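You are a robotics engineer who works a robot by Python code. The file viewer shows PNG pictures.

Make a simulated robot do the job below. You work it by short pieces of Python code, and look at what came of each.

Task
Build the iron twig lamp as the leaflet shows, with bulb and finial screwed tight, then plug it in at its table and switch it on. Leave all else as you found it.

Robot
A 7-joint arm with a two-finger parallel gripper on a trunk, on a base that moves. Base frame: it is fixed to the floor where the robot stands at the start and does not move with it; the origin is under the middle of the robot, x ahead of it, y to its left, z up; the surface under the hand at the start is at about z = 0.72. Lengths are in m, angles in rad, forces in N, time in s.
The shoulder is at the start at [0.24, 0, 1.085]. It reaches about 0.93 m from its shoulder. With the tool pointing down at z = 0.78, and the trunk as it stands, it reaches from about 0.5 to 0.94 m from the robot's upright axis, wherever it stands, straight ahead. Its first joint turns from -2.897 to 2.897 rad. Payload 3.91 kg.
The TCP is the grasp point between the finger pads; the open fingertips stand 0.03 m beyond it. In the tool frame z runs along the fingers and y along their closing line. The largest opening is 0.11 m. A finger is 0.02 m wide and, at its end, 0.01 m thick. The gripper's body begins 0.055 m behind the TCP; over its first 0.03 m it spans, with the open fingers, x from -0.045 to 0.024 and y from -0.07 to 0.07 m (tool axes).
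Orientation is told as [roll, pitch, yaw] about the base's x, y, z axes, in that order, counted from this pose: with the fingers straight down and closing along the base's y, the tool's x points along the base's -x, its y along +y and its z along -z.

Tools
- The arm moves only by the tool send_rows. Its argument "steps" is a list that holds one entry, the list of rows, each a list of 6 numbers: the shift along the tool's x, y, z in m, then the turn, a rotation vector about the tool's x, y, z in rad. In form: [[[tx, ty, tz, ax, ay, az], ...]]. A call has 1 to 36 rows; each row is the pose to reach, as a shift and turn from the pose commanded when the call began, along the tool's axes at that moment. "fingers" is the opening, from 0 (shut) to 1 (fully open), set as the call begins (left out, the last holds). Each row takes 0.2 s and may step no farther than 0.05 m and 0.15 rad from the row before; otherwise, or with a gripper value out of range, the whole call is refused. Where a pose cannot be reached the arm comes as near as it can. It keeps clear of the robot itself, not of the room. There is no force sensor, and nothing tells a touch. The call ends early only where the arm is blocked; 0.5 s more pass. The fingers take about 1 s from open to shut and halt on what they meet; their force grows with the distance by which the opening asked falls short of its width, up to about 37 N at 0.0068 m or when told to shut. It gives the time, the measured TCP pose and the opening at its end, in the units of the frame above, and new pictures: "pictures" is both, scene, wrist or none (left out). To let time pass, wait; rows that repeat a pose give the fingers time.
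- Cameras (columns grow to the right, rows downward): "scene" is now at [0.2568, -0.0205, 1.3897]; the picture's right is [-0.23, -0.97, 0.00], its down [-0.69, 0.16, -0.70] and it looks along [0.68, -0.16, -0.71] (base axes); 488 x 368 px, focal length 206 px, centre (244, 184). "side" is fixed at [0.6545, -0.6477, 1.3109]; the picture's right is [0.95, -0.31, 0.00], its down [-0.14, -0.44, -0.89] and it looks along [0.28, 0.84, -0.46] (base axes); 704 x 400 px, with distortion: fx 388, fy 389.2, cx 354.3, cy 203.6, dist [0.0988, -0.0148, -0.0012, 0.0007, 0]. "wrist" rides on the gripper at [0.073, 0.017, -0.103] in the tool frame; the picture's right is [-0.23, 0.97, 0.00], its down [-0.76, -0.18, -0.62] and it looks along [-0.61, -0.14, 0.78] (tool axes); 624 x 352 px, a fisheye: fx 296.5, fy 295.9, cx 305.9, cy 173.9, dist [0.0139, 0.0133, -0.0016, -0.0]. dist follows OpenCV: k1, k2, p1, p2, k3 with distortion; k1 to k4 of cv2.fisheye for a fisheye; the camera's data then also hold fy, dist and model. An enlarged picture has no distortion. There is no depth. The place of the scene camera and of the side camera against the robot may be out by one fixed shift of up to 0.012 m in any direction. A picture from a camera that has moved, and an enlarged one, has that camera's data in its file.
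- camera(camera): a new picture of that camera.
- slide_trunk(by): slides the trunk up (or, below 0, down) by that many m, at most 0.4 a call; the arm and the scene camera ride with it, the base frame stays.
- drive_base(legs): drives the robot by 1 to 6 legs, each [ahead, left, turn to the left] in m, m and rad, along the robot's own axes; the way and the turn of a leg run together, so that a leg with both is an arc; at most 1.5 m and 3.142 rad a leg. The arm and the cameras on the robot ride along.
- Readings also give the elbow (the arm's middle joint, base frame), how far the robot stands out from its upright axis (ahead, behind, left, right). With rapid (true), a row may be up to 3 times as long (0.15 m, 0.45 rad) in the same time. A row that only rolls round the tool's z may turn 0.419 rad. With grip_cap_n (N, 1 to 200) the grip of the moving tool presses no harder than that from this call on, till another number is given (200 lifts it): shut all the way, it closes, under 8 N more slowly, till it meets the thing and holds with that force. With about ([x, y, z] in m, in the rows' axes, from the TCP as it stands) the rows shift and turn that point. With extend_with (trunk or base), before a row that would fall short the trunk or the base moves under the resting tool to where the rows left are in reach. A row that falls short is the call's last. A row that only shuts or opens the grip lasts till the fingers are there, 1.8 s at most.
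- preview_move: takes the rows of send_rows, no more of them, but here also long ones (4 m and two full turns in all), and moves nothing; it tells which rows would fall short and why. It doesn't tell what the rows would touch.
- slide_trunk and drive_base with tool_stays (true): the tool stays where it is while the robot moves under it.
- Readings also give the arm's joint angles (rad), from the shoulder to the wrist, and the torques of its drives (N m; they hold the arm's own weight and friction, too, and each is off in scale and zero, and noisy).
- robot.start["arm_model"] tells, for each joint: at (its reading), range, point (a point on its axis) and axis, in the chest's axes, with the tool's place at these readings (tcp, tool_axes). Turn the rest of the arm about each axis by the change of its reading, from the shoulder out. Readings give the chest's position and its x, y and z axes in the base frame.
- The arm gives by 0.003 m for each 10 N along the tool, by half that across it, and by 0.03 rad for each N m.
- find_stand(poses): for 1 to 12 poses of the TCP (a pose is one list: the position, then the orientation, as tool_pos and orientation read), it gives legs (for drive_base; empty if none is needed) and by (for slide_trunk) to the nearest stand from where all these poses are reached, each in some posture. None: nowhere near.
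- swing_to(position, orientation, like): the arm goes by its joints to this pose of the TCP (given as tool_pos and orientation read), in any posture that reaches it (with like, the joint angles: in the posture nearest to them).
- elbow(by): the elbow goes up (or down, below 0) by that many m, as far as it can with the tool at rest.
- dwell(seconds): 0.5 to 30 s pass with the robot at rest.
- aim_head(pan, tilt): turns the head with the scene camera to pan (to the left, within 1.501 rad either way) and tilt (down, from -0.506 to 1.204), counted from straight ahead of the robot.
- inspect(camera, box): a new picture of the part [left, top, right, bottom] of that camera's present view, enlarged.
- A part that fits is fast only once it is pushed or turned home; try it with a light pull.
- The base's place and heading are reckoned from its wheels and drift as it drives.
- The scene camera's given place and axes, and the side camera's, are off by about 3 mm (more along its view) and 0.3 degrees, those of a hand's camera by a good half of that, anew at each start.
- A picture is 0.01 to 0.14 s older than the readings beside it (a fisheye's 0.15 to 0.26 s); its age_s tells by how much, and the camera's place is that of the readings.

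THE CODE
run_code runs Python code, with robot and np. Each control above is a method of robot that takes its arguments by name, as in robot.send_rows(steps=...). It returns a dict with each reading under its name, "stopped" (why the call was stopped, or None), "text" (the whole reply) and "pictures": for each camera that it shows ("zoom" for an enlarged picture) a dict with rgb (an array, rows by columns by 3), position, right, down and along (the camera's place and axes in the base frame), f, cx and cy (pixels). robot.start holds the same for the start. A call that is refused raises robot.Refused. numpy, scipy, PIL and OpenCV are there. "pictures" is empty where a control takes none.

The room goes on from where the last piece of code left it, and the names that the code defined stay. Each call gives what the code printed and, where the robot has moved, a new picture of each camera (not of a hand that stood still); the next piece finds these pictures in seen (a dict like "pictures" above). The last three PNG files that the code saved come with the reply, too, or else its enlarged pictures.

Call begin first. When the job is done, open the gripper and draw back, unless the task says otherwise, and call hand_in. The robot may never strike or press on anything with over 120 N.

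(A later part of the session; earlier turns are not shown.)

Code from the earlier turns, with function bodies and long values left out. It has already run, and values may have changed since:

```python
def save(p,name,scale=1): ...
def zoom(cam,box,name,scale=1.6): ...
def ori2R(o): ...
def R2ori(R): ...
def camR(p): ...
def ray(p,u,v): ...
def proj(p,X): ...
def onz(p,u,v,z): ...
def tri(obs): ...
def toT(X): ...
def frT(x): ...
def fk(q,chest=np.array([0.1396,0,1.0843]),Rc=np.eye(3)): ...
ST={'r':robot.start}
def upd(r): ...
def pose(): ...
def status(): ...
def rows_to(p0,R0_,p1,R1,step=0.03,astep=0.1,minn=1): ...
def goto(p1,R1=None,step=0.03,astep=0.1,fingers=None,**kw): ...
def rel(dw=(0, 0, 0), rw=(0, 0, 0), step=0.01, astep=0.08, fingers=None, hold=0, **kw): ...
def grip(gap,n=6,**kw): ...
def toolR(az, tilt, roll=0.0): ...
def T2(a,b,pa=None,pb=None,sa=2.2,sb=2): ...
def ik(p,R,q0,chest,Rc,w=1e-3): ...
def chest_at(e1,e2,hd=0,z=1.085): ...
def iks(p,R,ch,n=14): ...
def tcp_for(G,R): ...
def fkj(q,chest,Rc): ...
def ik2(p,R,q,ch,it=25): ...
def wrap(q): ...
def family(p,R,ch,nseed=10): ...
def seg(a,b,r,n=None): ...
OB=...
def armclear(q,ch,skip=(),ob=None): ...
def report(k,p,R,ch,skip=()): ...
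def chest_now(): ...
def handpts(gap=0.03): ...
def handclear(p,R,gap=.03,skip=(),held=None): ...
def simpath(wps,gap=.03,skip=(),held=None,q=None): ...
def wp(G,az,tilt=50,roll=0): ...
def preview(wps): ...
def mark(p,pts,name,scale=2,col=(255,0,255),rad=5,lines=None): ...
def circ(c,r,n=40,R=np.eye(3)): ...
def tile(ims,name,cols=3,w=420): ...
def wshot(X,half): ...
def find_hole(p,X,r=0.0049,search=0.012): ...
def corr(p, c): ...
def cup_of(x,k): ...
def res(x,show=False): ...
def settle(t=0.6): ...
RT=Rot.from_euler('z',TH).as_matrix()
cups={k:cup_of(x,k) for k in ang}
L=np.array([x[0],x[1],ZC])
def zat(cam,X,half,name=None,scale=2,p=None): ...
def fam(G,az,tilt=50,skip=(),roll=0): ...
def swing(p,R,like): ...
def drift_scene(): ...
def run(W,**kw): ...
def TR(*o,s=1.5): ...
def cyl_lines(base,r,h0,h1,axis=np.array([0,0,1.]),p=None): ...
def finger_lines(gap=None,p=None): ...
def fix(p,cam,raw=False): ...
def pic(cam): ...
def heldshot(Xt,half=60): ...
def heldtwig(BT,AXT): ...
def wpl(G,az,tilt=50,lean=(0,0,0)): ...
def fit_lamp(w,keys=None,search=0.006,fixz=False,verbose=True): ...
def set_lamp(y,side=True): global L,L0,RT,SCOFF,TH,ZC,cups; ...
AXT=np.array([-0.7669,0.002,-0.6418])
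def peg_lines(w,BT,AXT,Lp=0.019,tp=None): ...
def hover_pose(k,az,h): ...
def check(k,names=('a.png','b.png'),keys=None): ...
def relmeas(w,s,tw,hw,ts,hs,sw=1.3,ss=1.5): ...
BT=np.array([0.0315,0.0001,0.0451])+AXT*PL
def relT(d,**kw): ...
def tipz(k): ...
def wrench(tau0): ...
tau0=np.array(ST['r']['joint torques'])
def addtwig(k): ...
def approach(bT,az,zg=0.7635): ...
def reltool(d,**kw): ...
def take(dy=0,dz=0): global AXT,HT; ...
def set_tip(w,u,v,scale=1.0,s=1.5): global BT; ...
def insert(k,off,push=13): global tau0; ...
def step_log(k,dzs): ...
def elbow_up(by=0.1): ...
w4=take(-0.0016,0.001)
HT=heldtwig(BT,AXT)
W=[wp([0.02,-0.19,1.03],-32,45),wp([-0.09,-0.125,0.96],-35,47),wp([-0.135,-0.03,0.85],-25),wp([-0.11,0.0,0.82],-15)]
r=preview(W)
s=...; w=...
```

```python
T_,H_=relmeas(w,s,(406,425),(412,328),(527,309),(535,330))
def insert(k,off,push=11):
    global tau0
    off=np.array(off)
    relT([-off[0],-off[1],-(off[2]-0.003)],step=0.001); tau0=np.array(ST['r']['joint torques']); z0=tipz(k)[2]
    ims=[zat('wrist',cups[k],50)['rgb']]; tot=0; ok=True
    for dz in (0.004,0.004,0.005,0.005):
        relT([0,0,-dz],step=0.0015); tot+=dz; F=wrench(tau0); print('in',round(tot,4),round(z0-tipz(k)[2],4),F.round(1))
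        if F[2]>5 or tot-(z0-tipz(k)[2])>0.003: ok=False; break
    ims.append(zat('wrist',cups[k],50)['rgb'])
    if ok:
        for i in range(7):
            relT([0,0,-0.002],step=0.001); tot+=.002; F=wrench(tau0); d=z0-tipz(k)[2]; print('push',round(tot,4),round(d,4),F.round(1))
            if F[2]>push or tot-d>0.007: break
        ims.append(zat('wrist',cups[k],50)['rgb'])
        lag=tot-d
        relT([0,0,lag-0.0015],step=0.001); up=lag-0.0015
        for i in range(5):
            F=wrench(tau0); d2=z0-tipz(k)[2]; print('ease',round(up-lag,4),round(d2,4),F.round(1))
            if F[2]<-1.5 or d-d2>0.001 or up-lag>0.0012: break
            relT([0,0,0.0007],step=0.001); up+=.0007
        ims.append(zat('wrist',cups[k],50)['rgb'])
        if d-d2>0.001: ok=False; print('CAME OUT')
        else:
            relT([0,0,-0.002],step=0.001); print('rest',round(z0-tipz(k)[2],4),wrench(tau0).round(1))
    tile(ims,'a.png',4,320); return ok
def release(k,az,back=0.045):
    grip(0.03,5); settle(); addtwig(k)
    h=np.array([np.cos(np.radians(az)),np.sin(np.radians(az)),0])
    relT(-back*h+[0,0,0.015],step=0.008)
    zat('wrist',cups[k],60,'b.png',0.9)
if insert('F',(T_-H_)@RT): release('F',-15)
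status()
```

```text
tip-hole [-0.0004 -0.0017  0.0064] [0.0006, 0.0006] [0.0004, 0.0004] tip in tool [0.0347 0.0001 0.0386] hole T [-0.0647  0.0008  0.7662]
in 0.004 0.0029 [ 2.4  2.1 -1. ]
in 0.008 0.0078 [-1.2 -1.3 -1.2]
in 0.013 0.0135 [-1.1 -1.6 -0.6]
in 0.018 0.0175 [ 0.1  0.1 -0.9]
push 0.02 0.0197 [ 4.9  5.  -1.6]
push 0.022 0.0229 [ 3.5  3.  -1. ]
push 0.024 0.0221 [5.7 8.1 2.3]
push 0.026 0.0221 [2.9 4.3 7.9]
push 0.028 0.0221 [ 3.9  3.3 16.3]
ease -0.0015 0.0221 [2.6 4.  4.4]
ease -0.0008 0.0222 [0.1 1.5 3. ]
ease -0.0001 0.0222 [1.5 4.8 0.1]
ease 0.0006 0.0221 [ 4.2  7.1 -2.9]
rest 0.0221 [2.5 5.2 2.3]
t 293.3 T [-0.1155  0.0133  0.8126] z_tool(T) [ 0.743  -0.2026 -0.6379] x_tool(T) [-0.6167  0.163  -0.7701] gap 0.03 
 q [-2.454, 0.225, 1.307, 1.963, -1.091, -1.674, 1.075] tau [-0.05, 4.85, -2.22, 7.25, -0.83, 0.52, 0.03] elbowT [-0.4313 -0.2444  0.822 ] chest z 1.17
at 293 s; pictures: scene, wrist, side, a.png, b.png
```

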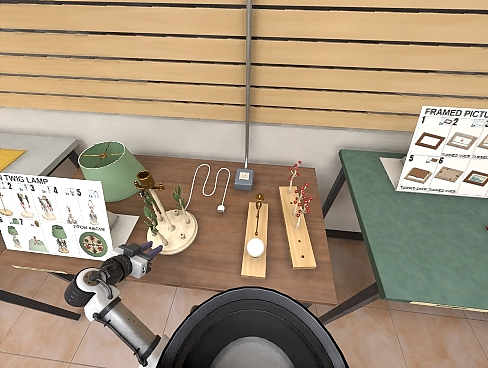

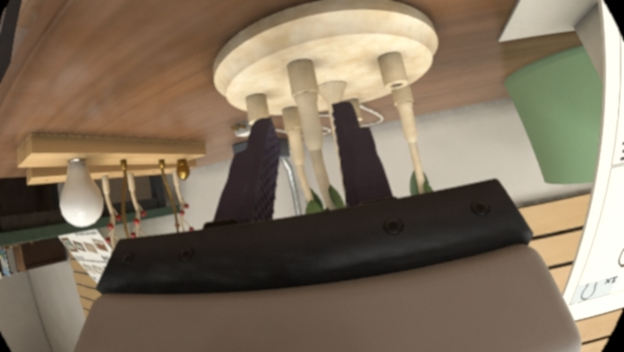

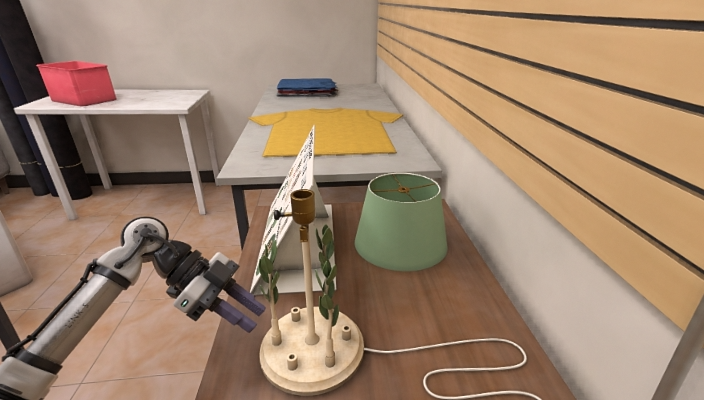

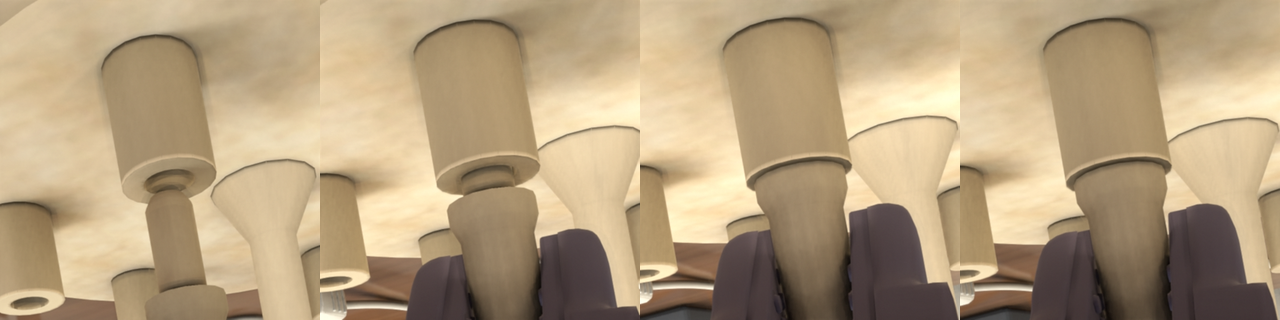

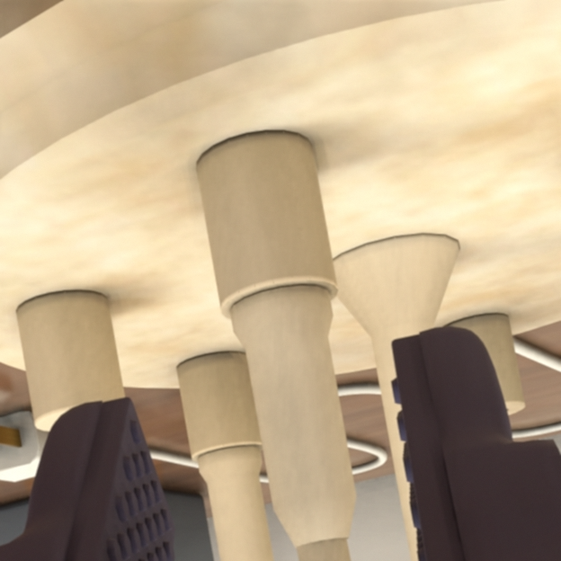

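```python
r=upd(robot.drive_base(legs=[[-0.10,0,0]])); settle(); print(toT([*r['robot x, y, heading'][:2],0]))
run([wp([-0.13,0.0,0.86],-12)])
wv=zat('wrist',L,110); y=fit_lamp(wv,['FL','FR','B']); mark(wv,list(cups.values()),'a.png',1.2)
elbow_up(0.35)
```

```text
[-0.7167 -0.3341  0.    ]
t 297.1 T [-0.1439  0.0023  0.8733] z_tool(T) [ 0.749  -0.1618 -0.6425] x_tool(T) [-0.6282  0.1348 -0.7663] gap 0.03 
 q [-2.112, 0.393, 1.201, 2.025, -1.093, -1.52, 0.744] tau [-0.31, 7.59, -4.03, 6.99, -0.61, 0.76, 0.02] elbowT [-0.531  -0.1871  0.8418] chest z 1.1707
arm clear 0.095 LF
['FL', 'FR', 'B'] dL(T) [0.0001 0.0003 0.0001] dTH 0.0059 [ 0.4 -0.3  0.3  3.2 -1.  -0.8  0.1  1.2]
t 298.2 T [-0.144   0.0022  0.8732] z_tool(T) [ 0.749  -0.1618 -0.6425] x_tool(T) [-0.6282  0.1348 -0.7663] gap 0.03 
 q [-2.112, 0.393, 1.201, 2.025, -1.093, -1.52, 0.744] tau [-0.24, 7.87, -3.5, 6.75, -0.63, 0.73, -0.02] elbowT [-0.531  -0.1871  0.8418] chest z 1.1706
arm clear 0.095 LF
at 298 s; pictures: scene, wrist, side, a.png
```

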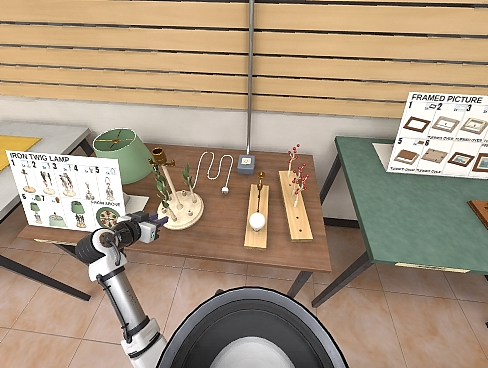

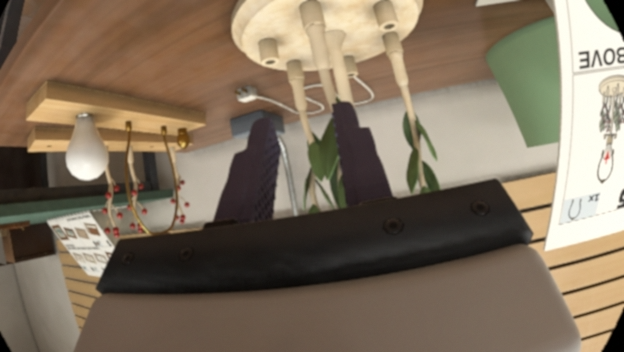

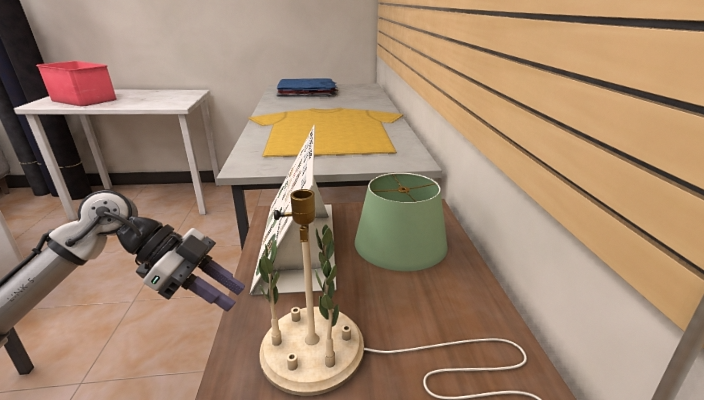

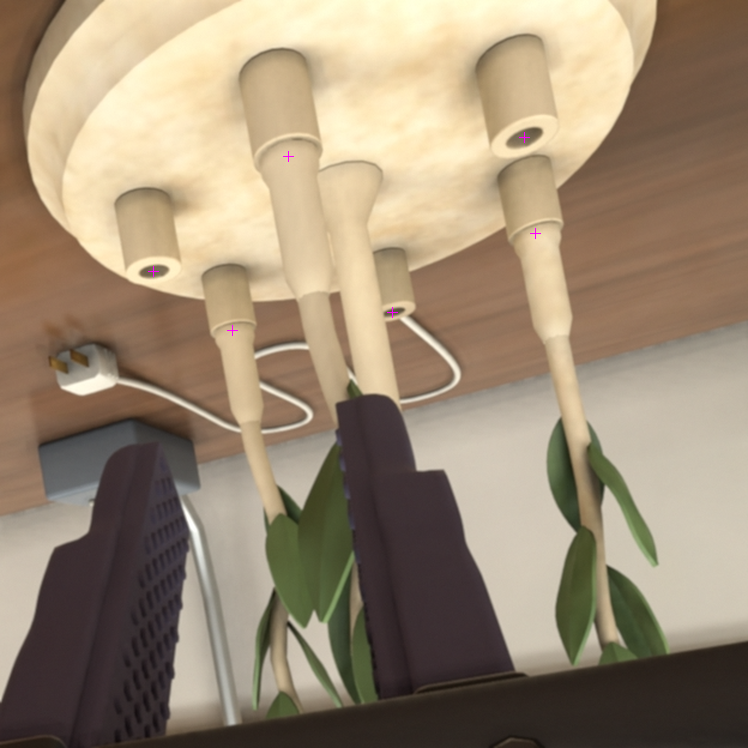

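```python
r=upd(robot.elbow(by=0.1)); print(r['text'])
ch=chest_now()
p,R=wp([-0.16,-0.02,0.88],-15); F=family(p,R,ch)
F=[q for q in F if q[2]>0 and abs(q[4])<2.4 and q[1]>0]; F.sort(key=lambda q:q[1])
for q in F[::4]: print(q.round(2),toT(fkj(q,*ch)[2][3]).round(2))
```

```text
time: 298.7
tool_pos: [0.6044, -0.0719, 0.8732]
orientation: [-0.001, -0.873, -0.448]
finger_gap: 0.03
joint angles: [-2.112, 0.393, 1.201, 2.025, -1.093, -1.52, 0.744]
joint torques: [-0.15, 7.39, -3.29, 7.02, -0.66, 0.7, 0.0]
elbow: [0.1838, -0.1653, 0.8418]
out of reach, approached as far as the arm can: row 1
trunk travel left (down, up): [-0.685, -0.002]
robot x, y, heading: [-0.0317, -0.2646, -0.226]
stands out: [0.616, 0.34, 0.419, 0.34]
chest position: [0.1005, -0.2923, 1.1706]
chest axes: [[0.9749, -0.2228, 0.0], [0.2228, 0.9749, 0.0], [0.0, 0.0, 1.0]]
head pan, tilt: [0.099, 0.852]
[-1.15  0.15  0.01  2.12  2.22  1.9  -2.21] [-0.45 -0.25  0.82]
[-1.31  0.15  0.19  2.12  2.2   1.88 -2.23] [-0.45 -0.25  0.82]
[-1.47  0.16  0.36  2.12  2.18  1.86 -2.25] [-0.46 -0.24  0.82]
[-1.63  0.17  0.53  2.12  2.16  1.83 -2.26] [-0.47 -0.24  0.82]
[-1.79  0.19  0.71  2.12  2.13  1.8  -2.28] [-0.48 -0.23  0.82]
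[-1.95  0.22  0.88  2.12  2.1   1.76 -2.31] [-0.49 -0.23  0.82]
[-2.09  0.27  1.05  2.12  2.07  1.71 -2.34] [-0.51 -0.22  0.83]
[-2.21  0.35  1.22  2.12  2.01  1.63 -2.37] [-0.54 -0.2   0.84]
[-2.29  0.46  1.36  2.12  1.95  1.53 -2.42] [-0.57 -0.18  0.85]
[-2.33  0.6   1.47  2.12  1.88  1.4  -2.47] [-0.6  -0.16  0.87]
[-2.34  0.74  1.56  2.12  1.8   1.26 -2.51] [-0.63 -0.13  0.91]
[-2.34  0.89  1.64  2.12  1.73  1.11 -2.54] [-0.65 -0.11  0.94]
[-2.32  1.04  1.72  2.12  1.66  0.96 -2.56] [-0.67 -0.08  0.99]
[-2.29  1.19  1.79  2.12  1.58  0.81 -2.57] [-0.68 -0.06  1.03]
[-2.25  1.34  1.86  2.12  1.49  0.66 -2.56] [-0.68 -0.04  1.08]
[-2.2   1.47  1.93  2.12  1.38  0.52 -2.52] [-0.67 -0.02  1.12]
[-2.14  1.62  2.02  2.12 -1.95 -0.37  0.72] [-0.65 -0.01  1.17]
[-2.1   1.69  2.07  2.12 -2.11 -0.29  0.84] [-0.64 -0.    1.2 ]
[-2.07  1.75  2.11  2.12 -2.28 -0.24  0.98] [-0.63 -0.    1.22]
[-2.04  1.79  2.15  2.12  0.66  0.2  -1.99] [-0.62 -0.    1.23]
[-2.    1.85  2.19  2.12  0.32  0.17 -1.67] [-0.61  0.    1.25]
[-1.97  1.89  2.23  2.12 -0.03  0.16 -1.35] [-0.6   0.    1.26]
[-1.93  1.93  2.28  2.12 -0.38  0.17 -1.03] [-0.58  0.    1.28]
[-1.88  1.98  2.34  2.12 -0.73  0.21 -0.71] [-0.56  0.    1.29]
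[-1.84  2.02  2.38  2.12 -0.9   0.25 -0.56] [-0.55 -0.    1.3 ]
[-1.79  2.06  2.44  2.12 -1.07  0.3  -0.43] [-0.53 -0.    1.32]
at 299 s; pictures: scene, wrist, side
```

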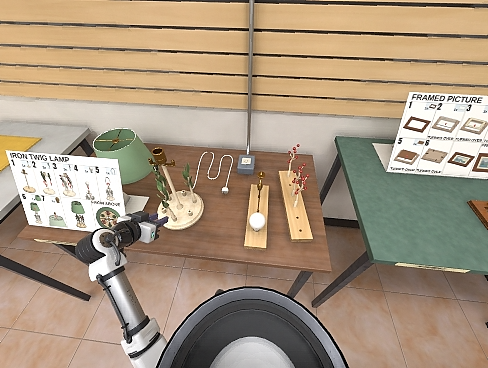

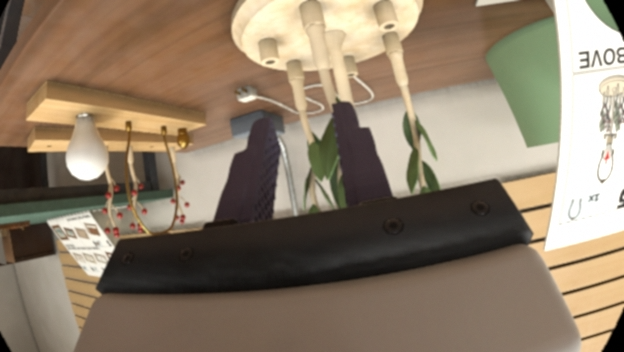

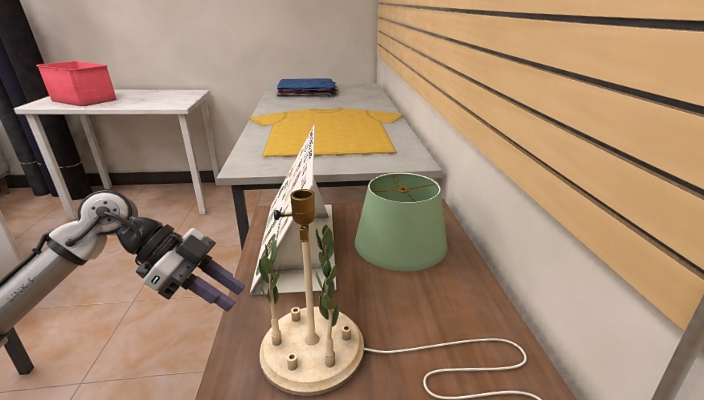

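```python
W=[wp([-0.14,-0.08,1.0],-20,50),wp([-0.05,-0.19,1.05],-15,50),wp([0.08,-0.24,1.06],-10,50)]
simpath(W); r=preview(W)
if 'every row is in reach' in r['text']:
    run(W); elbow_up(0.35)
```

```text
wp [-0.153 -0.075  1.012] True arm 0.096 LF hand 0.029 LF lim 0.26 j4 [-1.95  0.61  1.05  2.3  -1.33 -1.65  0.39] elb [-0.54 -0.11  0.89]
wp [-0.063 -0.186  1.062] True arm 0.141 sock hand 0.081 LF lim 0.16 j4 [-1.54  0.79  1.06  2.41 -1.07 -1.57 -0.14] elb [-0.45 -0.06  0.93]
wp [ 0.066 -0.238  1.072] True arm 0.161 sock hand 0.124 sock lim 0.19 j4 [-1.14  0.96  1.05  2.12 -0.84 -1.47 -0.37] elb [-0.33 -0.06  0.98]
every row is in reach
t 304.6 T [ 0.0651 -0.2359  1.0712] z_tool(T) [ 0.7575 -0.1354 -0.6387] x_tool(T) [-0.6284  0.114  -0.7695] gap 0.03 
 q [-1.152, 0.963, 1.052, 2.129, -0.838, -1.466, -0.367] tau [-0.39, 13.6, -7.28, 3.34, 0.31, 0.84, 0.01] elbowT [-0.333  -0.0607  0.9806] chest z 1.1708
arm clear 0.163 sock
t 307.4 T [ 0.0651 -0.2358  1.0712] z_tool(T) [ 0.7575 -0.1354 -0.6387] x_tool(T) [-0.6284  0.114  -0.7695] gap 0.03 
 q [-1.328, 2.032, 1.745, 2.129, -1.07, -0.536, -1.089] tau [-0.11, 12.66, -8.72, -3.03, 0.37, 0.4, 0.03] elbowT [-0.3723 -0.0198  1.3247] chest z 1.1705
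arm clear 0.175 sock
at 307 s; pictures: scene, wrist, side
```

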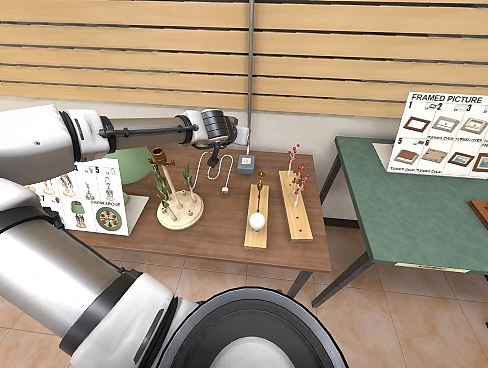

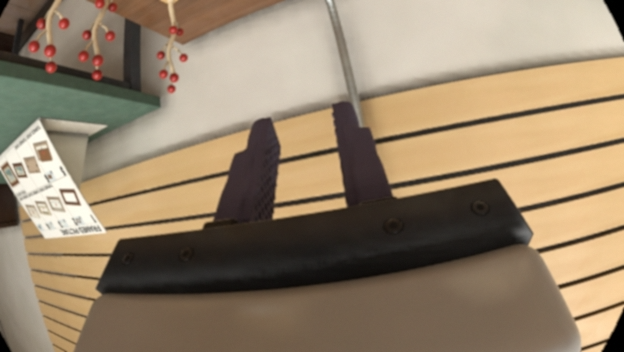

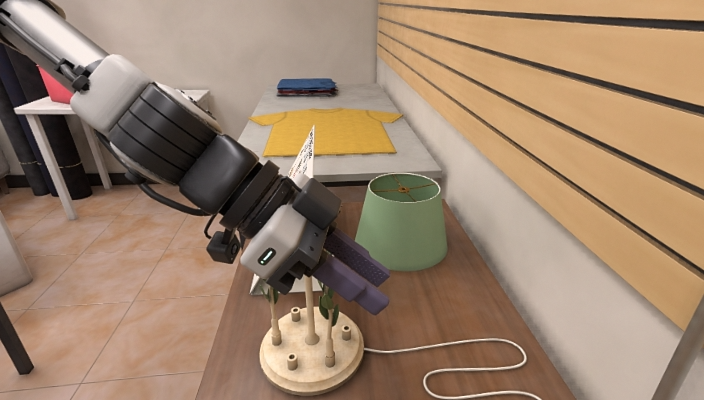

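```python
grip(0.04,3)
W=[wp([-0.01,-0.45,1.02],0,42),wp([-0.025,-0.485,0.86],4,47)]
simpath(W,gap=.04); run(W)
b2=frT([0.0595,-0.481,.7425]); wb=zat('wrist',b2,90); mark(wb,[b2],'a.png',1.5,lines=[circ(b2,.0074)]+cyl_lines(b2,.006,0,.032,p=wb))
```

```text
wp [-0.022 -0.45   1.033] True arm 0.163 harp hand 0.075 t2 lim 0.14 j2 [-0.78  1.99  1.71  2.34 -1.01 -1.23 -1.77] elb [-0.23 -0.12  1.31]
wp [-0.038 -0.486  0.872] True arm 0.108 t2 hand 0.039 t2 lim 0.20 j2 [-0.48  1.68  2.12  2.25 -0.51 -1.43 -2.12] elb [-0.15 -0.18  1.19]
t 312.8 T [-0.0401 -0.4869  0.8737] z_tool(T) [ 0.7269  0.0465 -0.6851] x_tool(T) [-0.6836 -0.0456 -0.7284] gap 0.0401 
 q [-0.543, 1.578, 2.058, 2.255, -0.468, -1.491, -2.016] tau [-0.28, 14.07, -7.66, 1.23, 0.68, -0.26, -0.02] elbowT [-0.1621 -0.1695  1.1567] chest z 1.1706
arm clear 0.109 t2
at 313 s; pictures: scene, wrist, side, a.png
```

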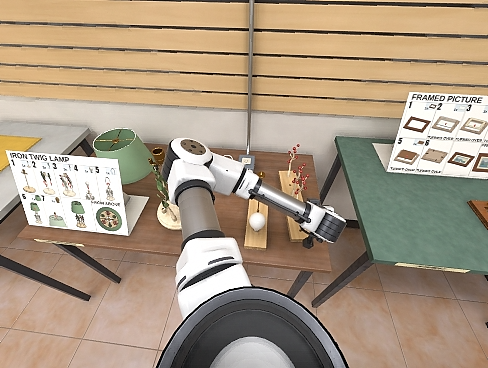

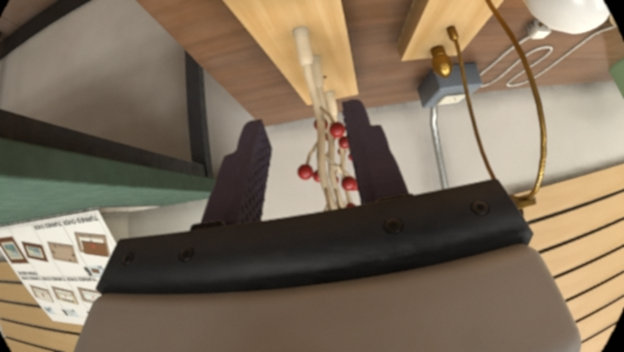

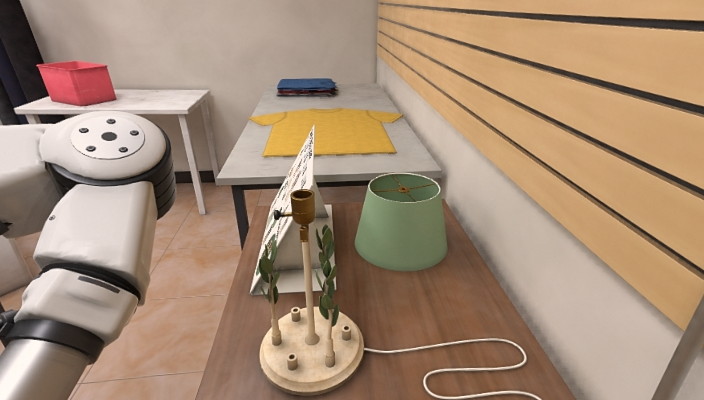

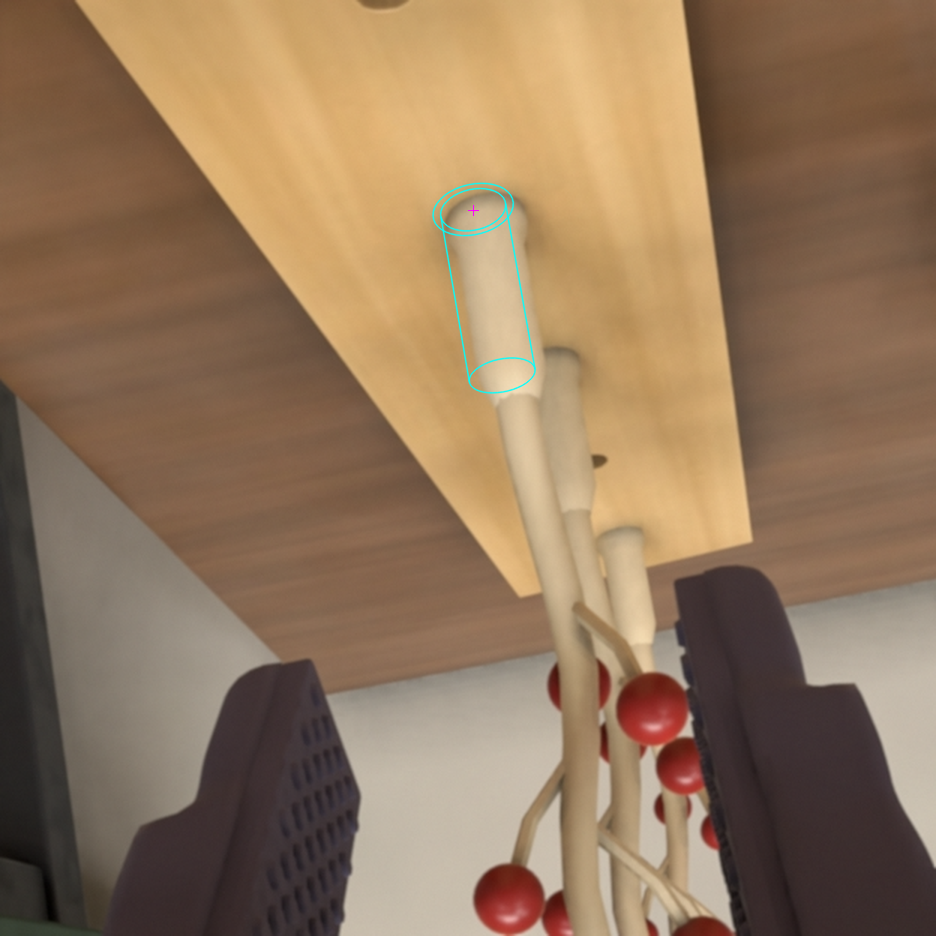

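```python
t2=toT(onz(wb,487/1.5,218/1.5,.7425)); print(t2)
wA,wB=approach([t2[0],t2[1]+.0005],5,zg=0.7645)
```

```text
[ 0.0627 -0.4788  0.7425]
t 314.9 T [ 0.0093 -0.4822  0.788 ] z_tool(T) [ 0.7612  0.0695 -0.6448] x_tool(T) [-0.6425 -0.0545 -0.7643] gap 0.0401 
 q [-0.478, 1.452, 2.201, 1.993, -0.283, -1.37, -2.061] tau [-0.07, 14.49, -7.83, 1.91, 0.75, -0.38, 0.0] elbowT [-0.1537 -0.186   1.106 ] chest z 1.1705
arm clear 0.064 t2
t 317.1 T [ 0.05   -0.4804  0.7763] z_tool(T) [ 0.7624  0.0633 -0.644 ] x_tool(T) [-0.6412 -0.0608 -0.765 ] gap 0.0401 
 q [-0.459, 1.454, 2.192, 1.868, -0.304, -1.26, -2.035] tau [-0.12, 15.1, -8.51, 1.09, 0.7, -0.36, -0.01] elbowT [-0.152  -0.1949  1.1043] chest z 1.1682
arm clear 0.021 t2
base in tool [0.0168 0.0012 0.0309]
at 317 s; pictures: scene, wrist, side, a.png, b.png
```

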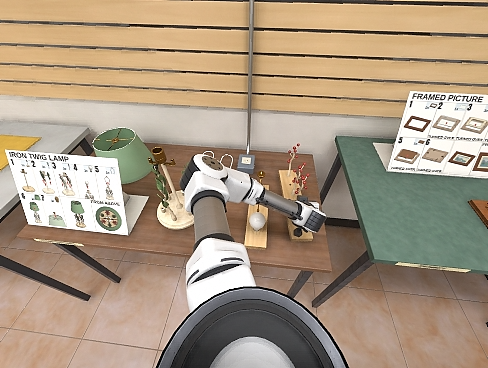

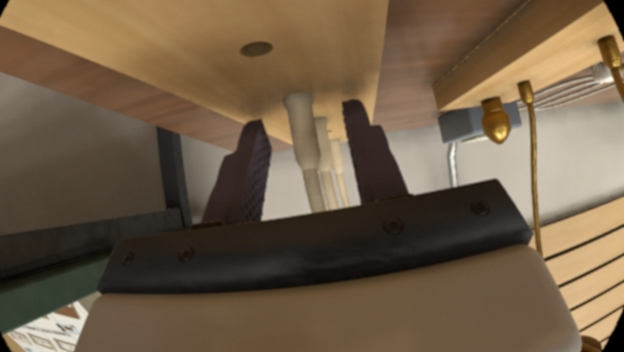

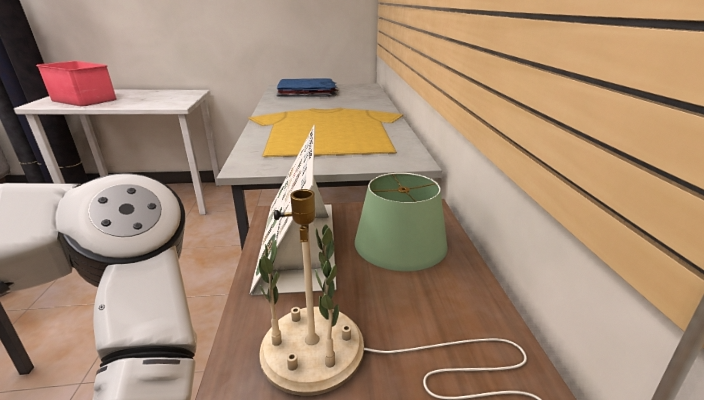

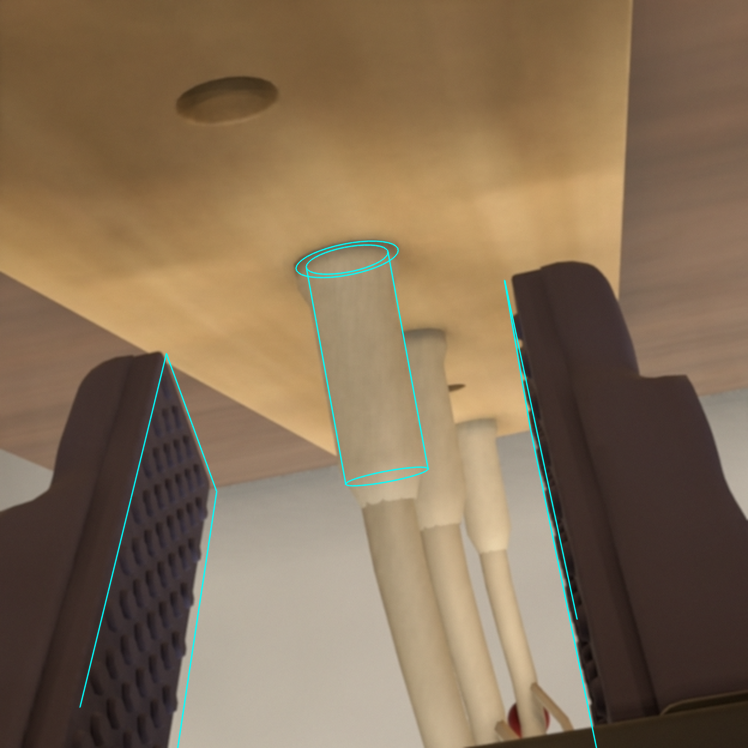

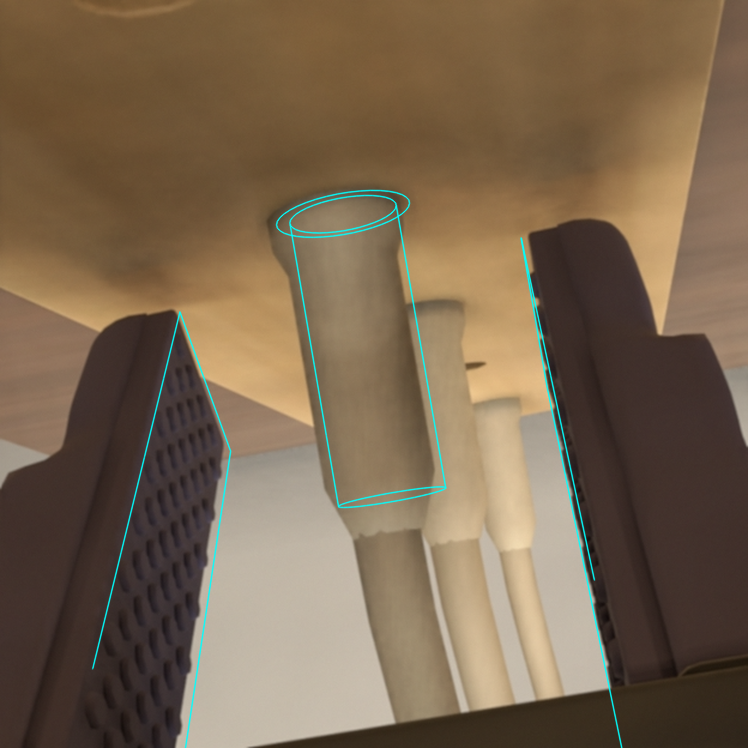

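```python
BT=np.array([0.018,0.0003,0.030])
w4=take(0,0.0005)
OB.pop('t2',None); HT=heldtwig(BT,AXT)
W=[wp([0.03,-0.483,0.83],5),wp([0.0,-0.46,1.0],0,45),wp([-0.0,-0.26,1.01],-5,45),wp([-0.10,-0.14,0.94],-8),wp([-0.145,-0.04,0.87],-15),wp([-0.13,0.06,0.83],-22),wp([-0.08,0.072,0.82],-25),hover_pose('FL',-25,0.007)]
simpath(W,gap=.012,held=HT); r=preview(W)
```

```text
gap 0.0109 [-0.765  0.002 -0.644]
wp [ 0.016 -0.484  0.842] True arm 0.093 t3 hand 0.017 t3 lim 0.43 j3 [-0.5   1.55  2.11  2.07 -0.39 -1.39 -2.02] elb [-0.15 -0.18  1.14]
wp [-0.013 -0.46   1.013] True arm 0.118 t3 hand 0.042 t3 lim 0.24 j4 [-0.74  1.87  1.74  2.33 -0.86 -1.32 -1.78] elb [-0.2  -0.12  1.27]
wp [-0.013 -0.259  1.023] True arm 0.148 harp hand 0.033 harp lim 0.16 j4 [-1.39  1.95  1.73  2.37 -0.91 -0.78 -1.31] elb [-0.39 -0.    1.3 ]
wp [-0.114 -0.138  0.952] True arm 0.131 LF hand 0.078 harp lim 0.10 j4 [-1.88  1.84  1.98  2.44 -0.58 -0.39 -1.07] elb [-0.56  0.01  1.25]
wp [-0.158 -0.036  0.882] True arm 0.104 LF hand 0.043 LF lim 0.16 j4 [-1.9   1.9   2.27  2.15 -0.51  0.1  -0.9 ] elb [-0.57  0.01  1.26]
wp [-0.143  0.065  0.842] True arm 0.102 LF hand 0.028 LF lim 0.10 j3 [-1.69  1.86  2.46  1.69 -0.43  0.51 -0.96] elb [-0.5   0.02  1.25]
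wp [-0.092  0.078  0.832] True arm 0.075 leaflet hand 0.027 LF lim 0.07 j3 [-1.54  1.81  2.49  1.51 -0.42  0.58 -1.02] elb [-0.45  0.03  1.23]
wp [-0.042  0.06   0.826] True arm 0.041 LF hand 0.012 sock lim 0.08 j3 [-1.44  1.78  2.48  1.46 -0.44  0.53 -1.06] elb [-0.42  0.02  1.22]
every row is in reach
at 325 s; pictures: scene, wrist, side, a.png
```

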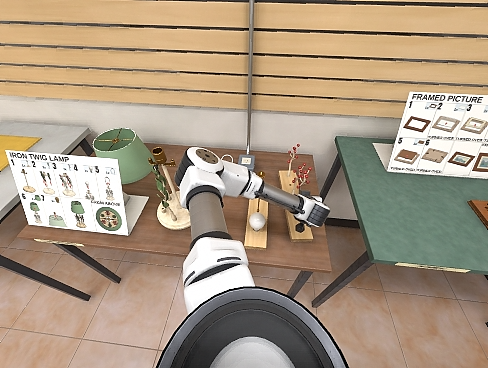

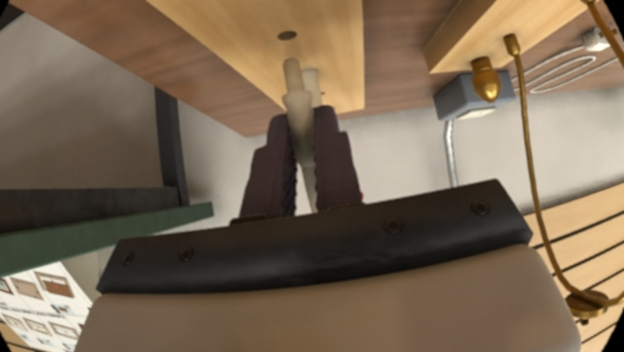

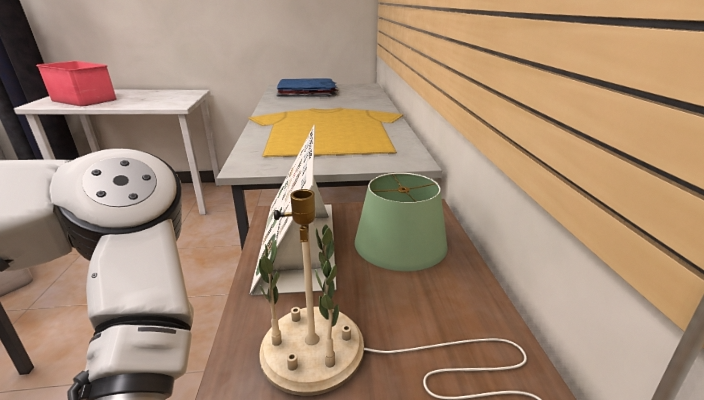

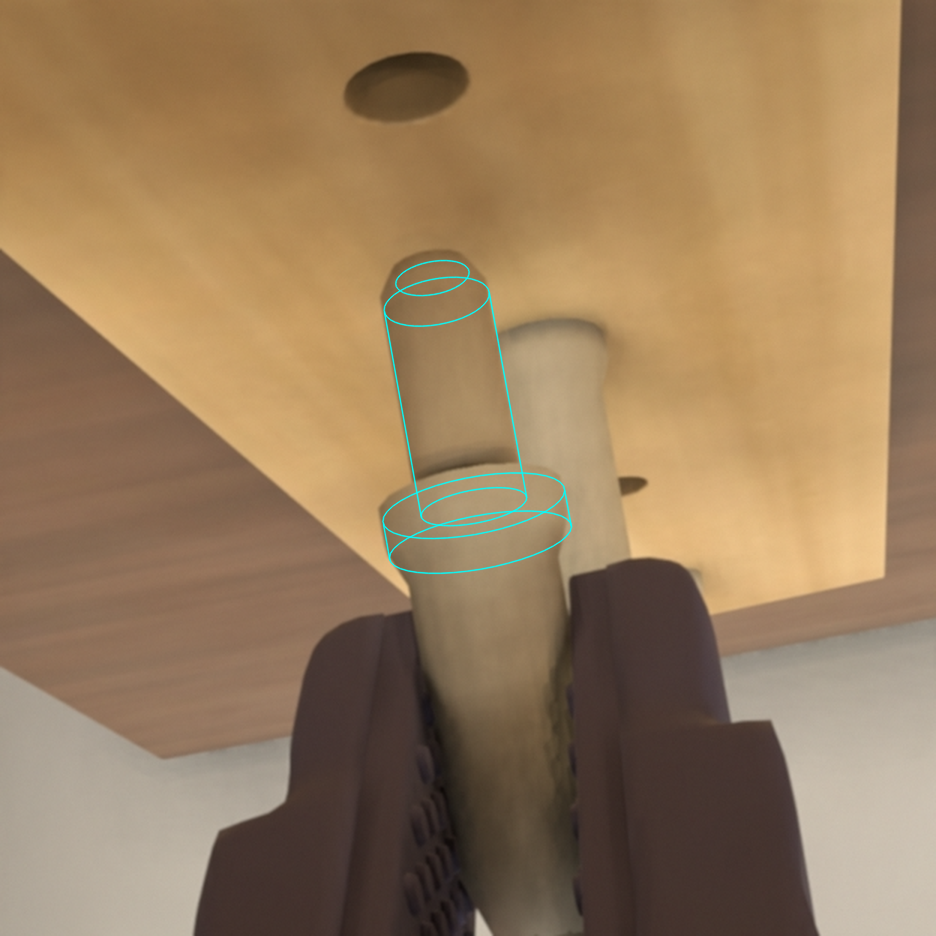

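```python
set_tip(w4,431,267,0.995)
run(W[:4]); run(W[4:6]); run(W[6:7],step=0.015); run([hover_pose('FL',-25,0.007)],step=0.008)
w,s=check('FL')
```

```text
BT [0.019  0.0004 0.0295]
t 332.2 T [-0.1121 -0.1372  0.9539] z_tool(T) [ 0.7595 -0.1023 -0.6425] x_tool(T) [-0.635   0.0982 -0.7663] gap 0.0108 
 q [-1.899, 1.803, 1.955, 2.442, -0.656, -0.422, -0.965] tau [-0.04, 11.65, -7.83, 0.52, 0.3, 0.56, -0.05] elbowT [-0.5677  0.0137  1.2367] chest z 1.1682
arm clear 0.131 LF
t 335.5 T [-0.1423  0.067   0.8424] z_tool(T) [ 0.7111 -0.2889 -0.641 ] x_tool(T) [-0.5964  0.235  -0.7675] gap 0.0107 
 q [-1.719, 1.831, 2.417, 1.688, -0.319, 0.496, -1.045] tau [0.05, 17.84, -7.19, -1.92, -0.44, 0.53, 0.07] elbowT [-0.5138  0.0261  1.2379] chest z 1.1689
arm clear 0.117 LF
t 337.3 T [-0.0934  0.0761  0.8323] z_tool(T) [ 0.6929 -0.3241 -0.6441] x_tool(T) [-0.5834  0.2728 -0.765 ] gap 0.0107 
 q [-1.604, 1.758, 2.395, 1.518, -0.216, 0.553, -1.154] tau [-0.46, 18.52, -6.94, -2.43, -0.5, 0.43, -0.01] elbowT [-0.4712  0.0278  1.2122] chest z 1.1703
arm clear 0.077 leaflet
t 339.7 T [-0.0426  0.0585  0.825 ] z_tool(T) [ 0.6929 -0.3241 -0.6441] x_tool(T) [-0.5834  0.2728 -0.765 ] gap 0.0107 
 q [-1.496, 1.726, 2.384, 1.464, -0.23, 0.506, -1.201] tau [-0.04, 19.48, -7.68, -2.82, -0.4, 0.43, 0.0] elbowT [-0.4355  0.0268  1.1985] chest z 1.1703
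arm clear 0.040 LF
tip-cup by readings [-0.0011 -0.0009  0.0056] axis [0.0009 0.0018 1.    ]
tip-cup by wrist [ 0.0006 -0.0022  0.0056] area 0.9128216494850977
at 340 s; pictures: scene, wrist, side, a.png, b.png
```

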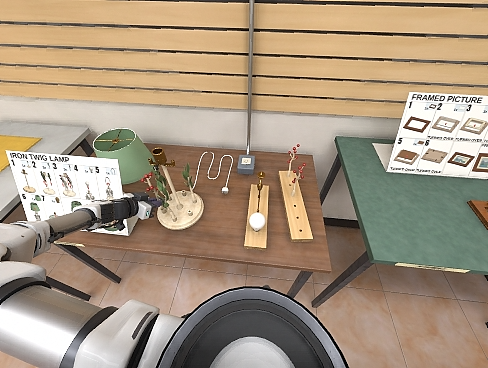

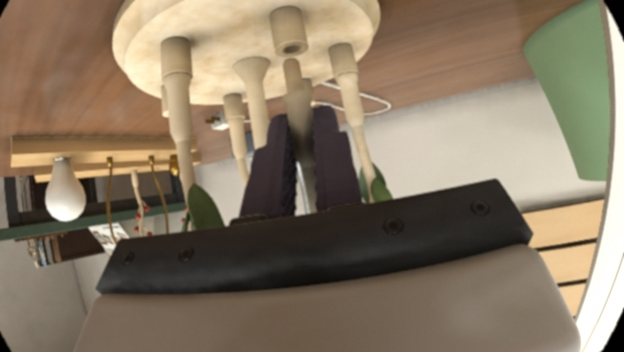

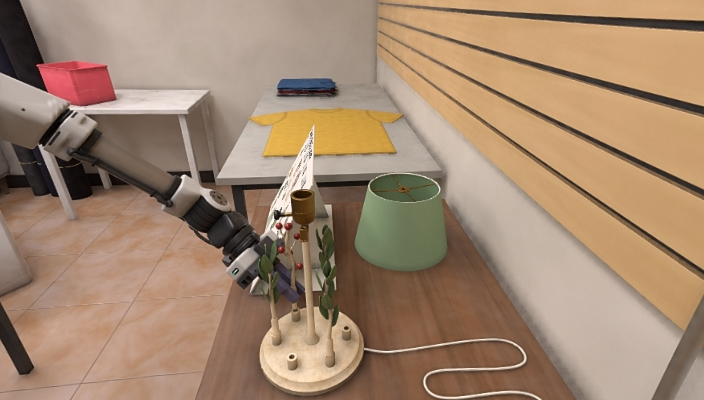

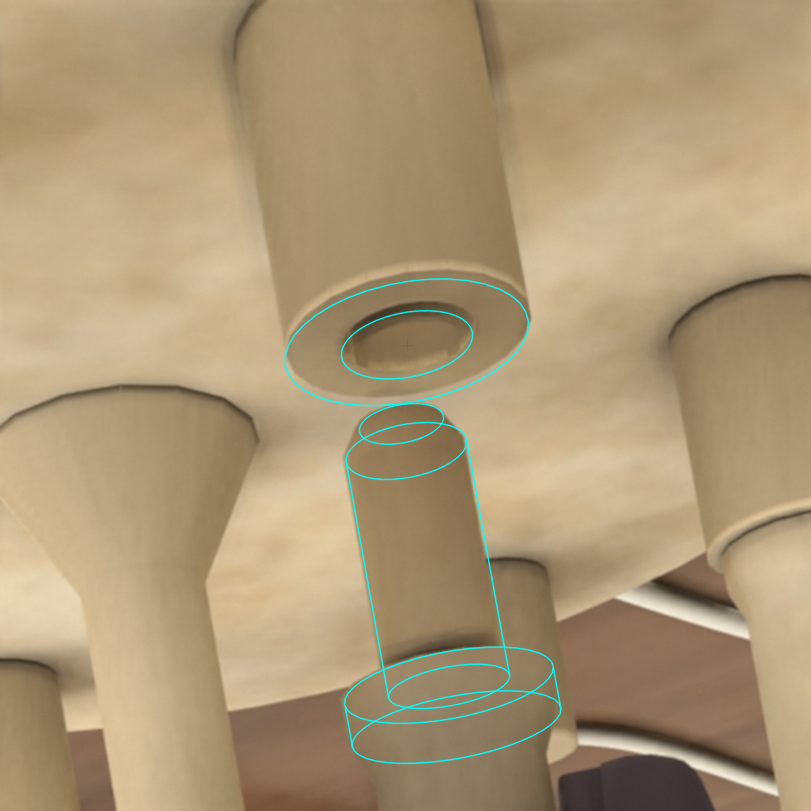

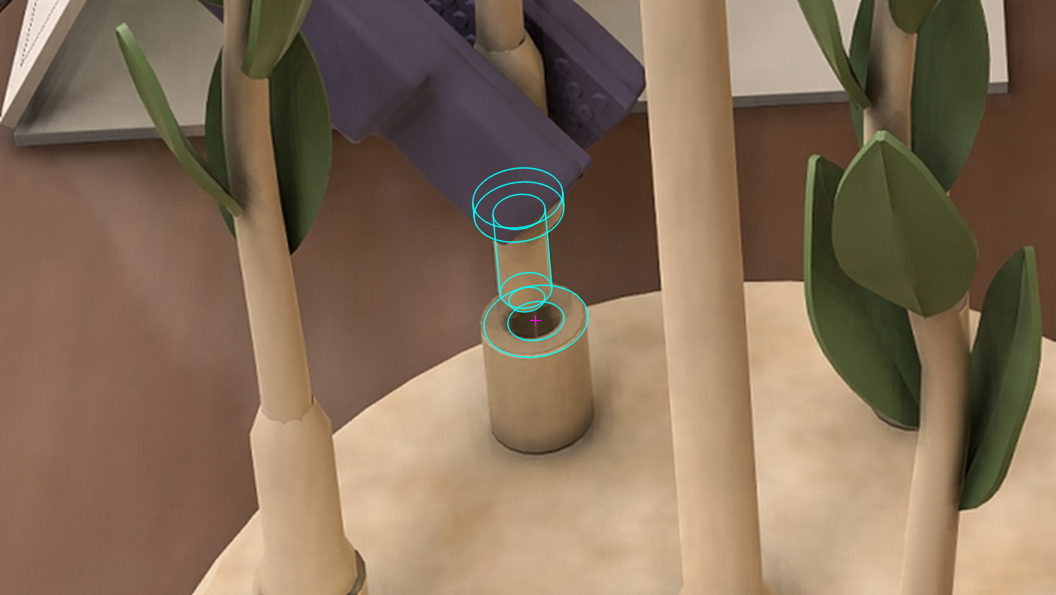

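```python
T_,H_=relmeas(w,s,(401,424),(407,337),(525,301),(532.5,319))
if insert('FL',(T_-H_)@RT): release('FL',-25)
status()
```

```text
tip-hole [-0.0006 -0.0016  0.0057] [0.0002, 0.0002] [0.0001, 0.0001] tip in tool [0.0337 0.0003 0.0416] hole T [-0.0327  0.056   0.7667]
in 0.004 0.0032 [-0.5 -0.6  1.1]
in 0.008 0.0061 [-2.8 -4.   2.8]
in 0.013 0.0129 [-1.7 -3.3  1.3]
in 0.018 0.017 [-0.9 -0.4  0.7]
push 0.02 0.0182 [-2.  -3.1  2.6]
push 0.022 0.0207 [-0.8 -2.3  0.7]
push 0.024 0.0207 [ 0.2 -1.7  5.6]
push 0.026 0.0207 [-0.8 -2.1  9.5]
push 0.028 0.0207 [-2.2 -4.8 15.4]
ease -0.0015 0.0207 [-1.4 -2.7 -0.3]
ease -0.0008 0.0207 [-0.6 -2.5 -0.3]
ease -0.0001 0.0207 [-0.9 -2.8 -1.9]
rest 0.0207 [-0.8 -3.2  2.2]
t 363.4 T [-0.0824  0.0808  0.813 ] z_tool(T) [ 0.6929 -0.3272 -0.6425] x_tool(T) [-0.5796  0.2774 -0.7663] gap 0.0297 
 q [-1.587, 1.702, 2.375, 1.457, -0.157, 0.557, -1.187] tau [0.1, 18.71, -7.21, -2.17, -0.46, 0.35, 0.02] elbowT [-0.467   0.0327  1.1877] chest z 1.1654
at 363 s; pictures: scene, wrist, side, a.png, b.png
```

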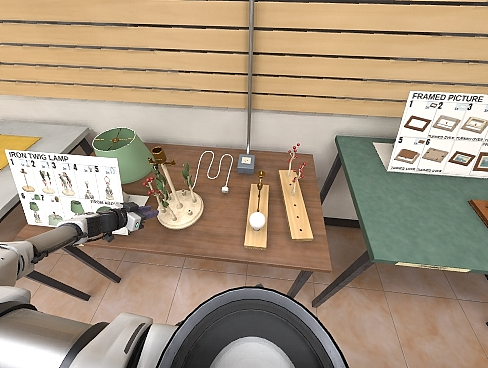

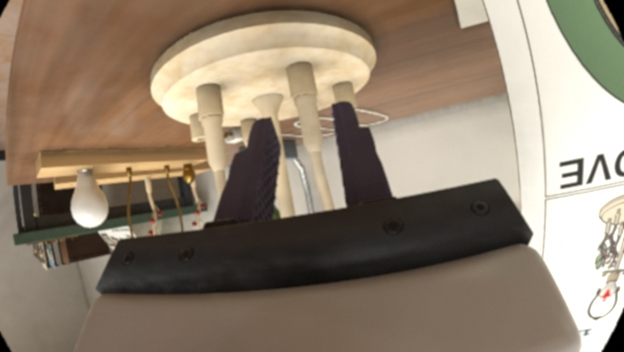

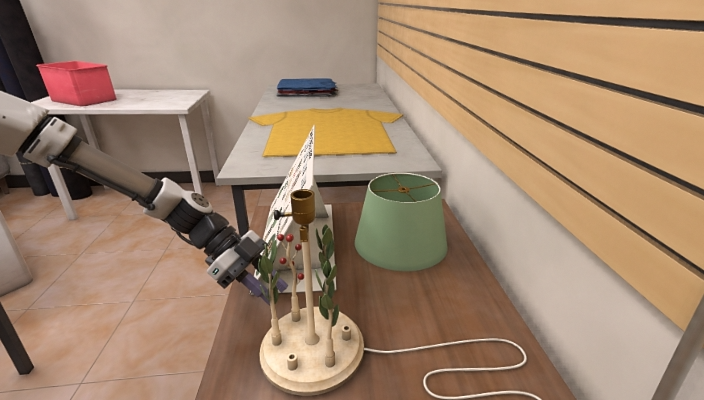

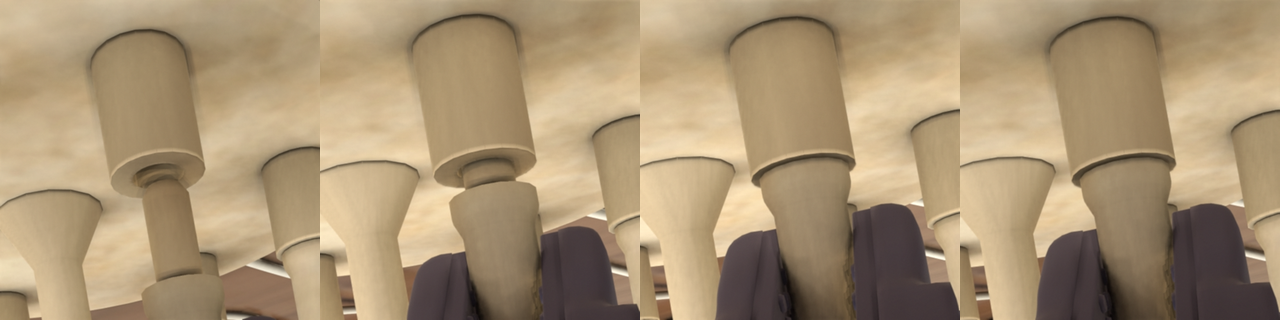

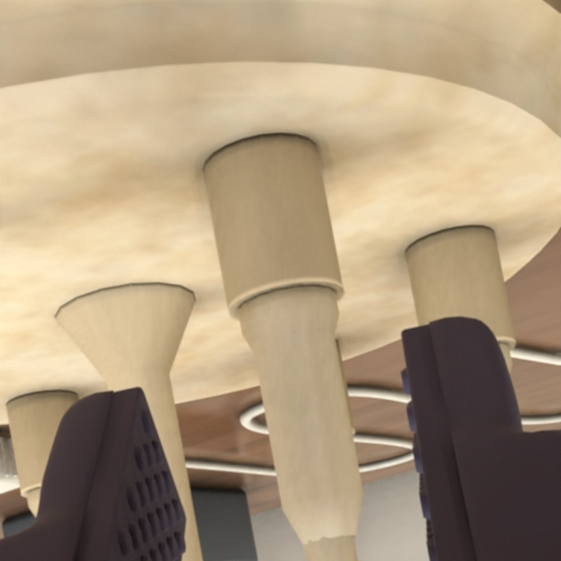

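```python
W=[wp([-0.135,0.07,0.83],-22),wp([-0.145,-0.04,0.87],-15),wp([-0.10,-0.14,0.94],-8),wp([-0.0,-0.26,1.01],-5,45),wp([0.03,-0.45,1.01],0,45),wp([0.035,-0.478,0.86],4,47)]
simpath(W,gap=.04); r=preview(W)
if 'every row is in reach' in r['text']:
    run(W[:1],step=0.02); grip(0.04,3); run(W[1:])
    b3=frT([0.121,-0.470,.7425]); wb=zat('wrist',b3,90); mark(wb,[b3],'a.png',1.5,lines=[circ(b3,.0074)]+cyl_lines(b3,.006,0,.032,p=wb))
```

```text
wp [-0.148  0.075  0.842] True arm 0.076 leaflet hand 0.038 leaflet lim 0.19 j3 [-1.76  1.8   2.36  1.67 -0.17  0.51 -1.16] elb [-0.53  0.02  1.22]
wp [-0.158 -0.036  0.882] True arm 0.104 LF hand 0.037 LF lim 0.22 j3 [-1.92  1.89  2.25  2.15 -0.24  0.1  -1.17] elb [-0.58  0.01  1.26]
wp [-0.114 -0.138  0.952] True arm 0.104 LF hand 0.041 LF lim 0.12 j4 [-1.84  1.94  2.03  2.44 -0.39 -0.34 -1.33] elb [-0.55  0.01  1.28]
wp [-0.013 -0.259  1.023] True arm 0.137 LF hand 0.075 harp lim -0.00 j2 [-1.34  2.17  1.84  2.37 -0.84 -0.61 -1.52] elb [-0.38 -0.04  1.36]
wp [ 0.017 -0.45   1.023] True arm 0.146 harp hand 0.063 harp lim 0.01 j2 [-0.72  2.08  1.83  2.25 -0.95 -1.09 -1.82] elb [-0.22 -0.14  1.33]
wp [ 0.022 -0.479  0.872] True arm 0.106 t3 hand 0.048 t3 lim 0.12 j2 [-0.47  1.76  2.14  2.11 -0.57 -1.26 -2.08] elb [-0.15 -0.19  1.21]
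every row is in reach
t 365.8 T [-0.1475  0.0738  0.8446] z_tool(T) [ 0.7143 -0.2826 -0.6402] x_tool(T) [-0.5956  0.2348 -0.7682] gap 0.0297 
 q [-1.772, 1.806, 2.356, 1.681, -0.168, 0.499, -1.164] tau [-0.37, 17.05, -7.12, -1.64, -0.41, 0.4, -0.01] elbowT [-0.5345  0.0257  1.2276] chest z 1.1654
arm clear 0.124 LF
t 375.6 T [ 0.0224 -0.4791  0.869 ] z_tool(T) [ 0.7284  0.0556 -0.6829] x_tool(T) [-0.6814 -0.0454 -0.7305] gap 0.0397 
 q [-0.571, 1.604, 1.998, 2.117, -0.525, -1.361, -1.892] tau [-0.08, 14.08, -8.33, 0.55, 0.7, -0.15, 0.04] elbowT [-0.1639 -0.1576  1.1486] chest z 1.1534
arm clear 0.105 t3
at 376 s; pictures: scene, wrist, side, a.png
```

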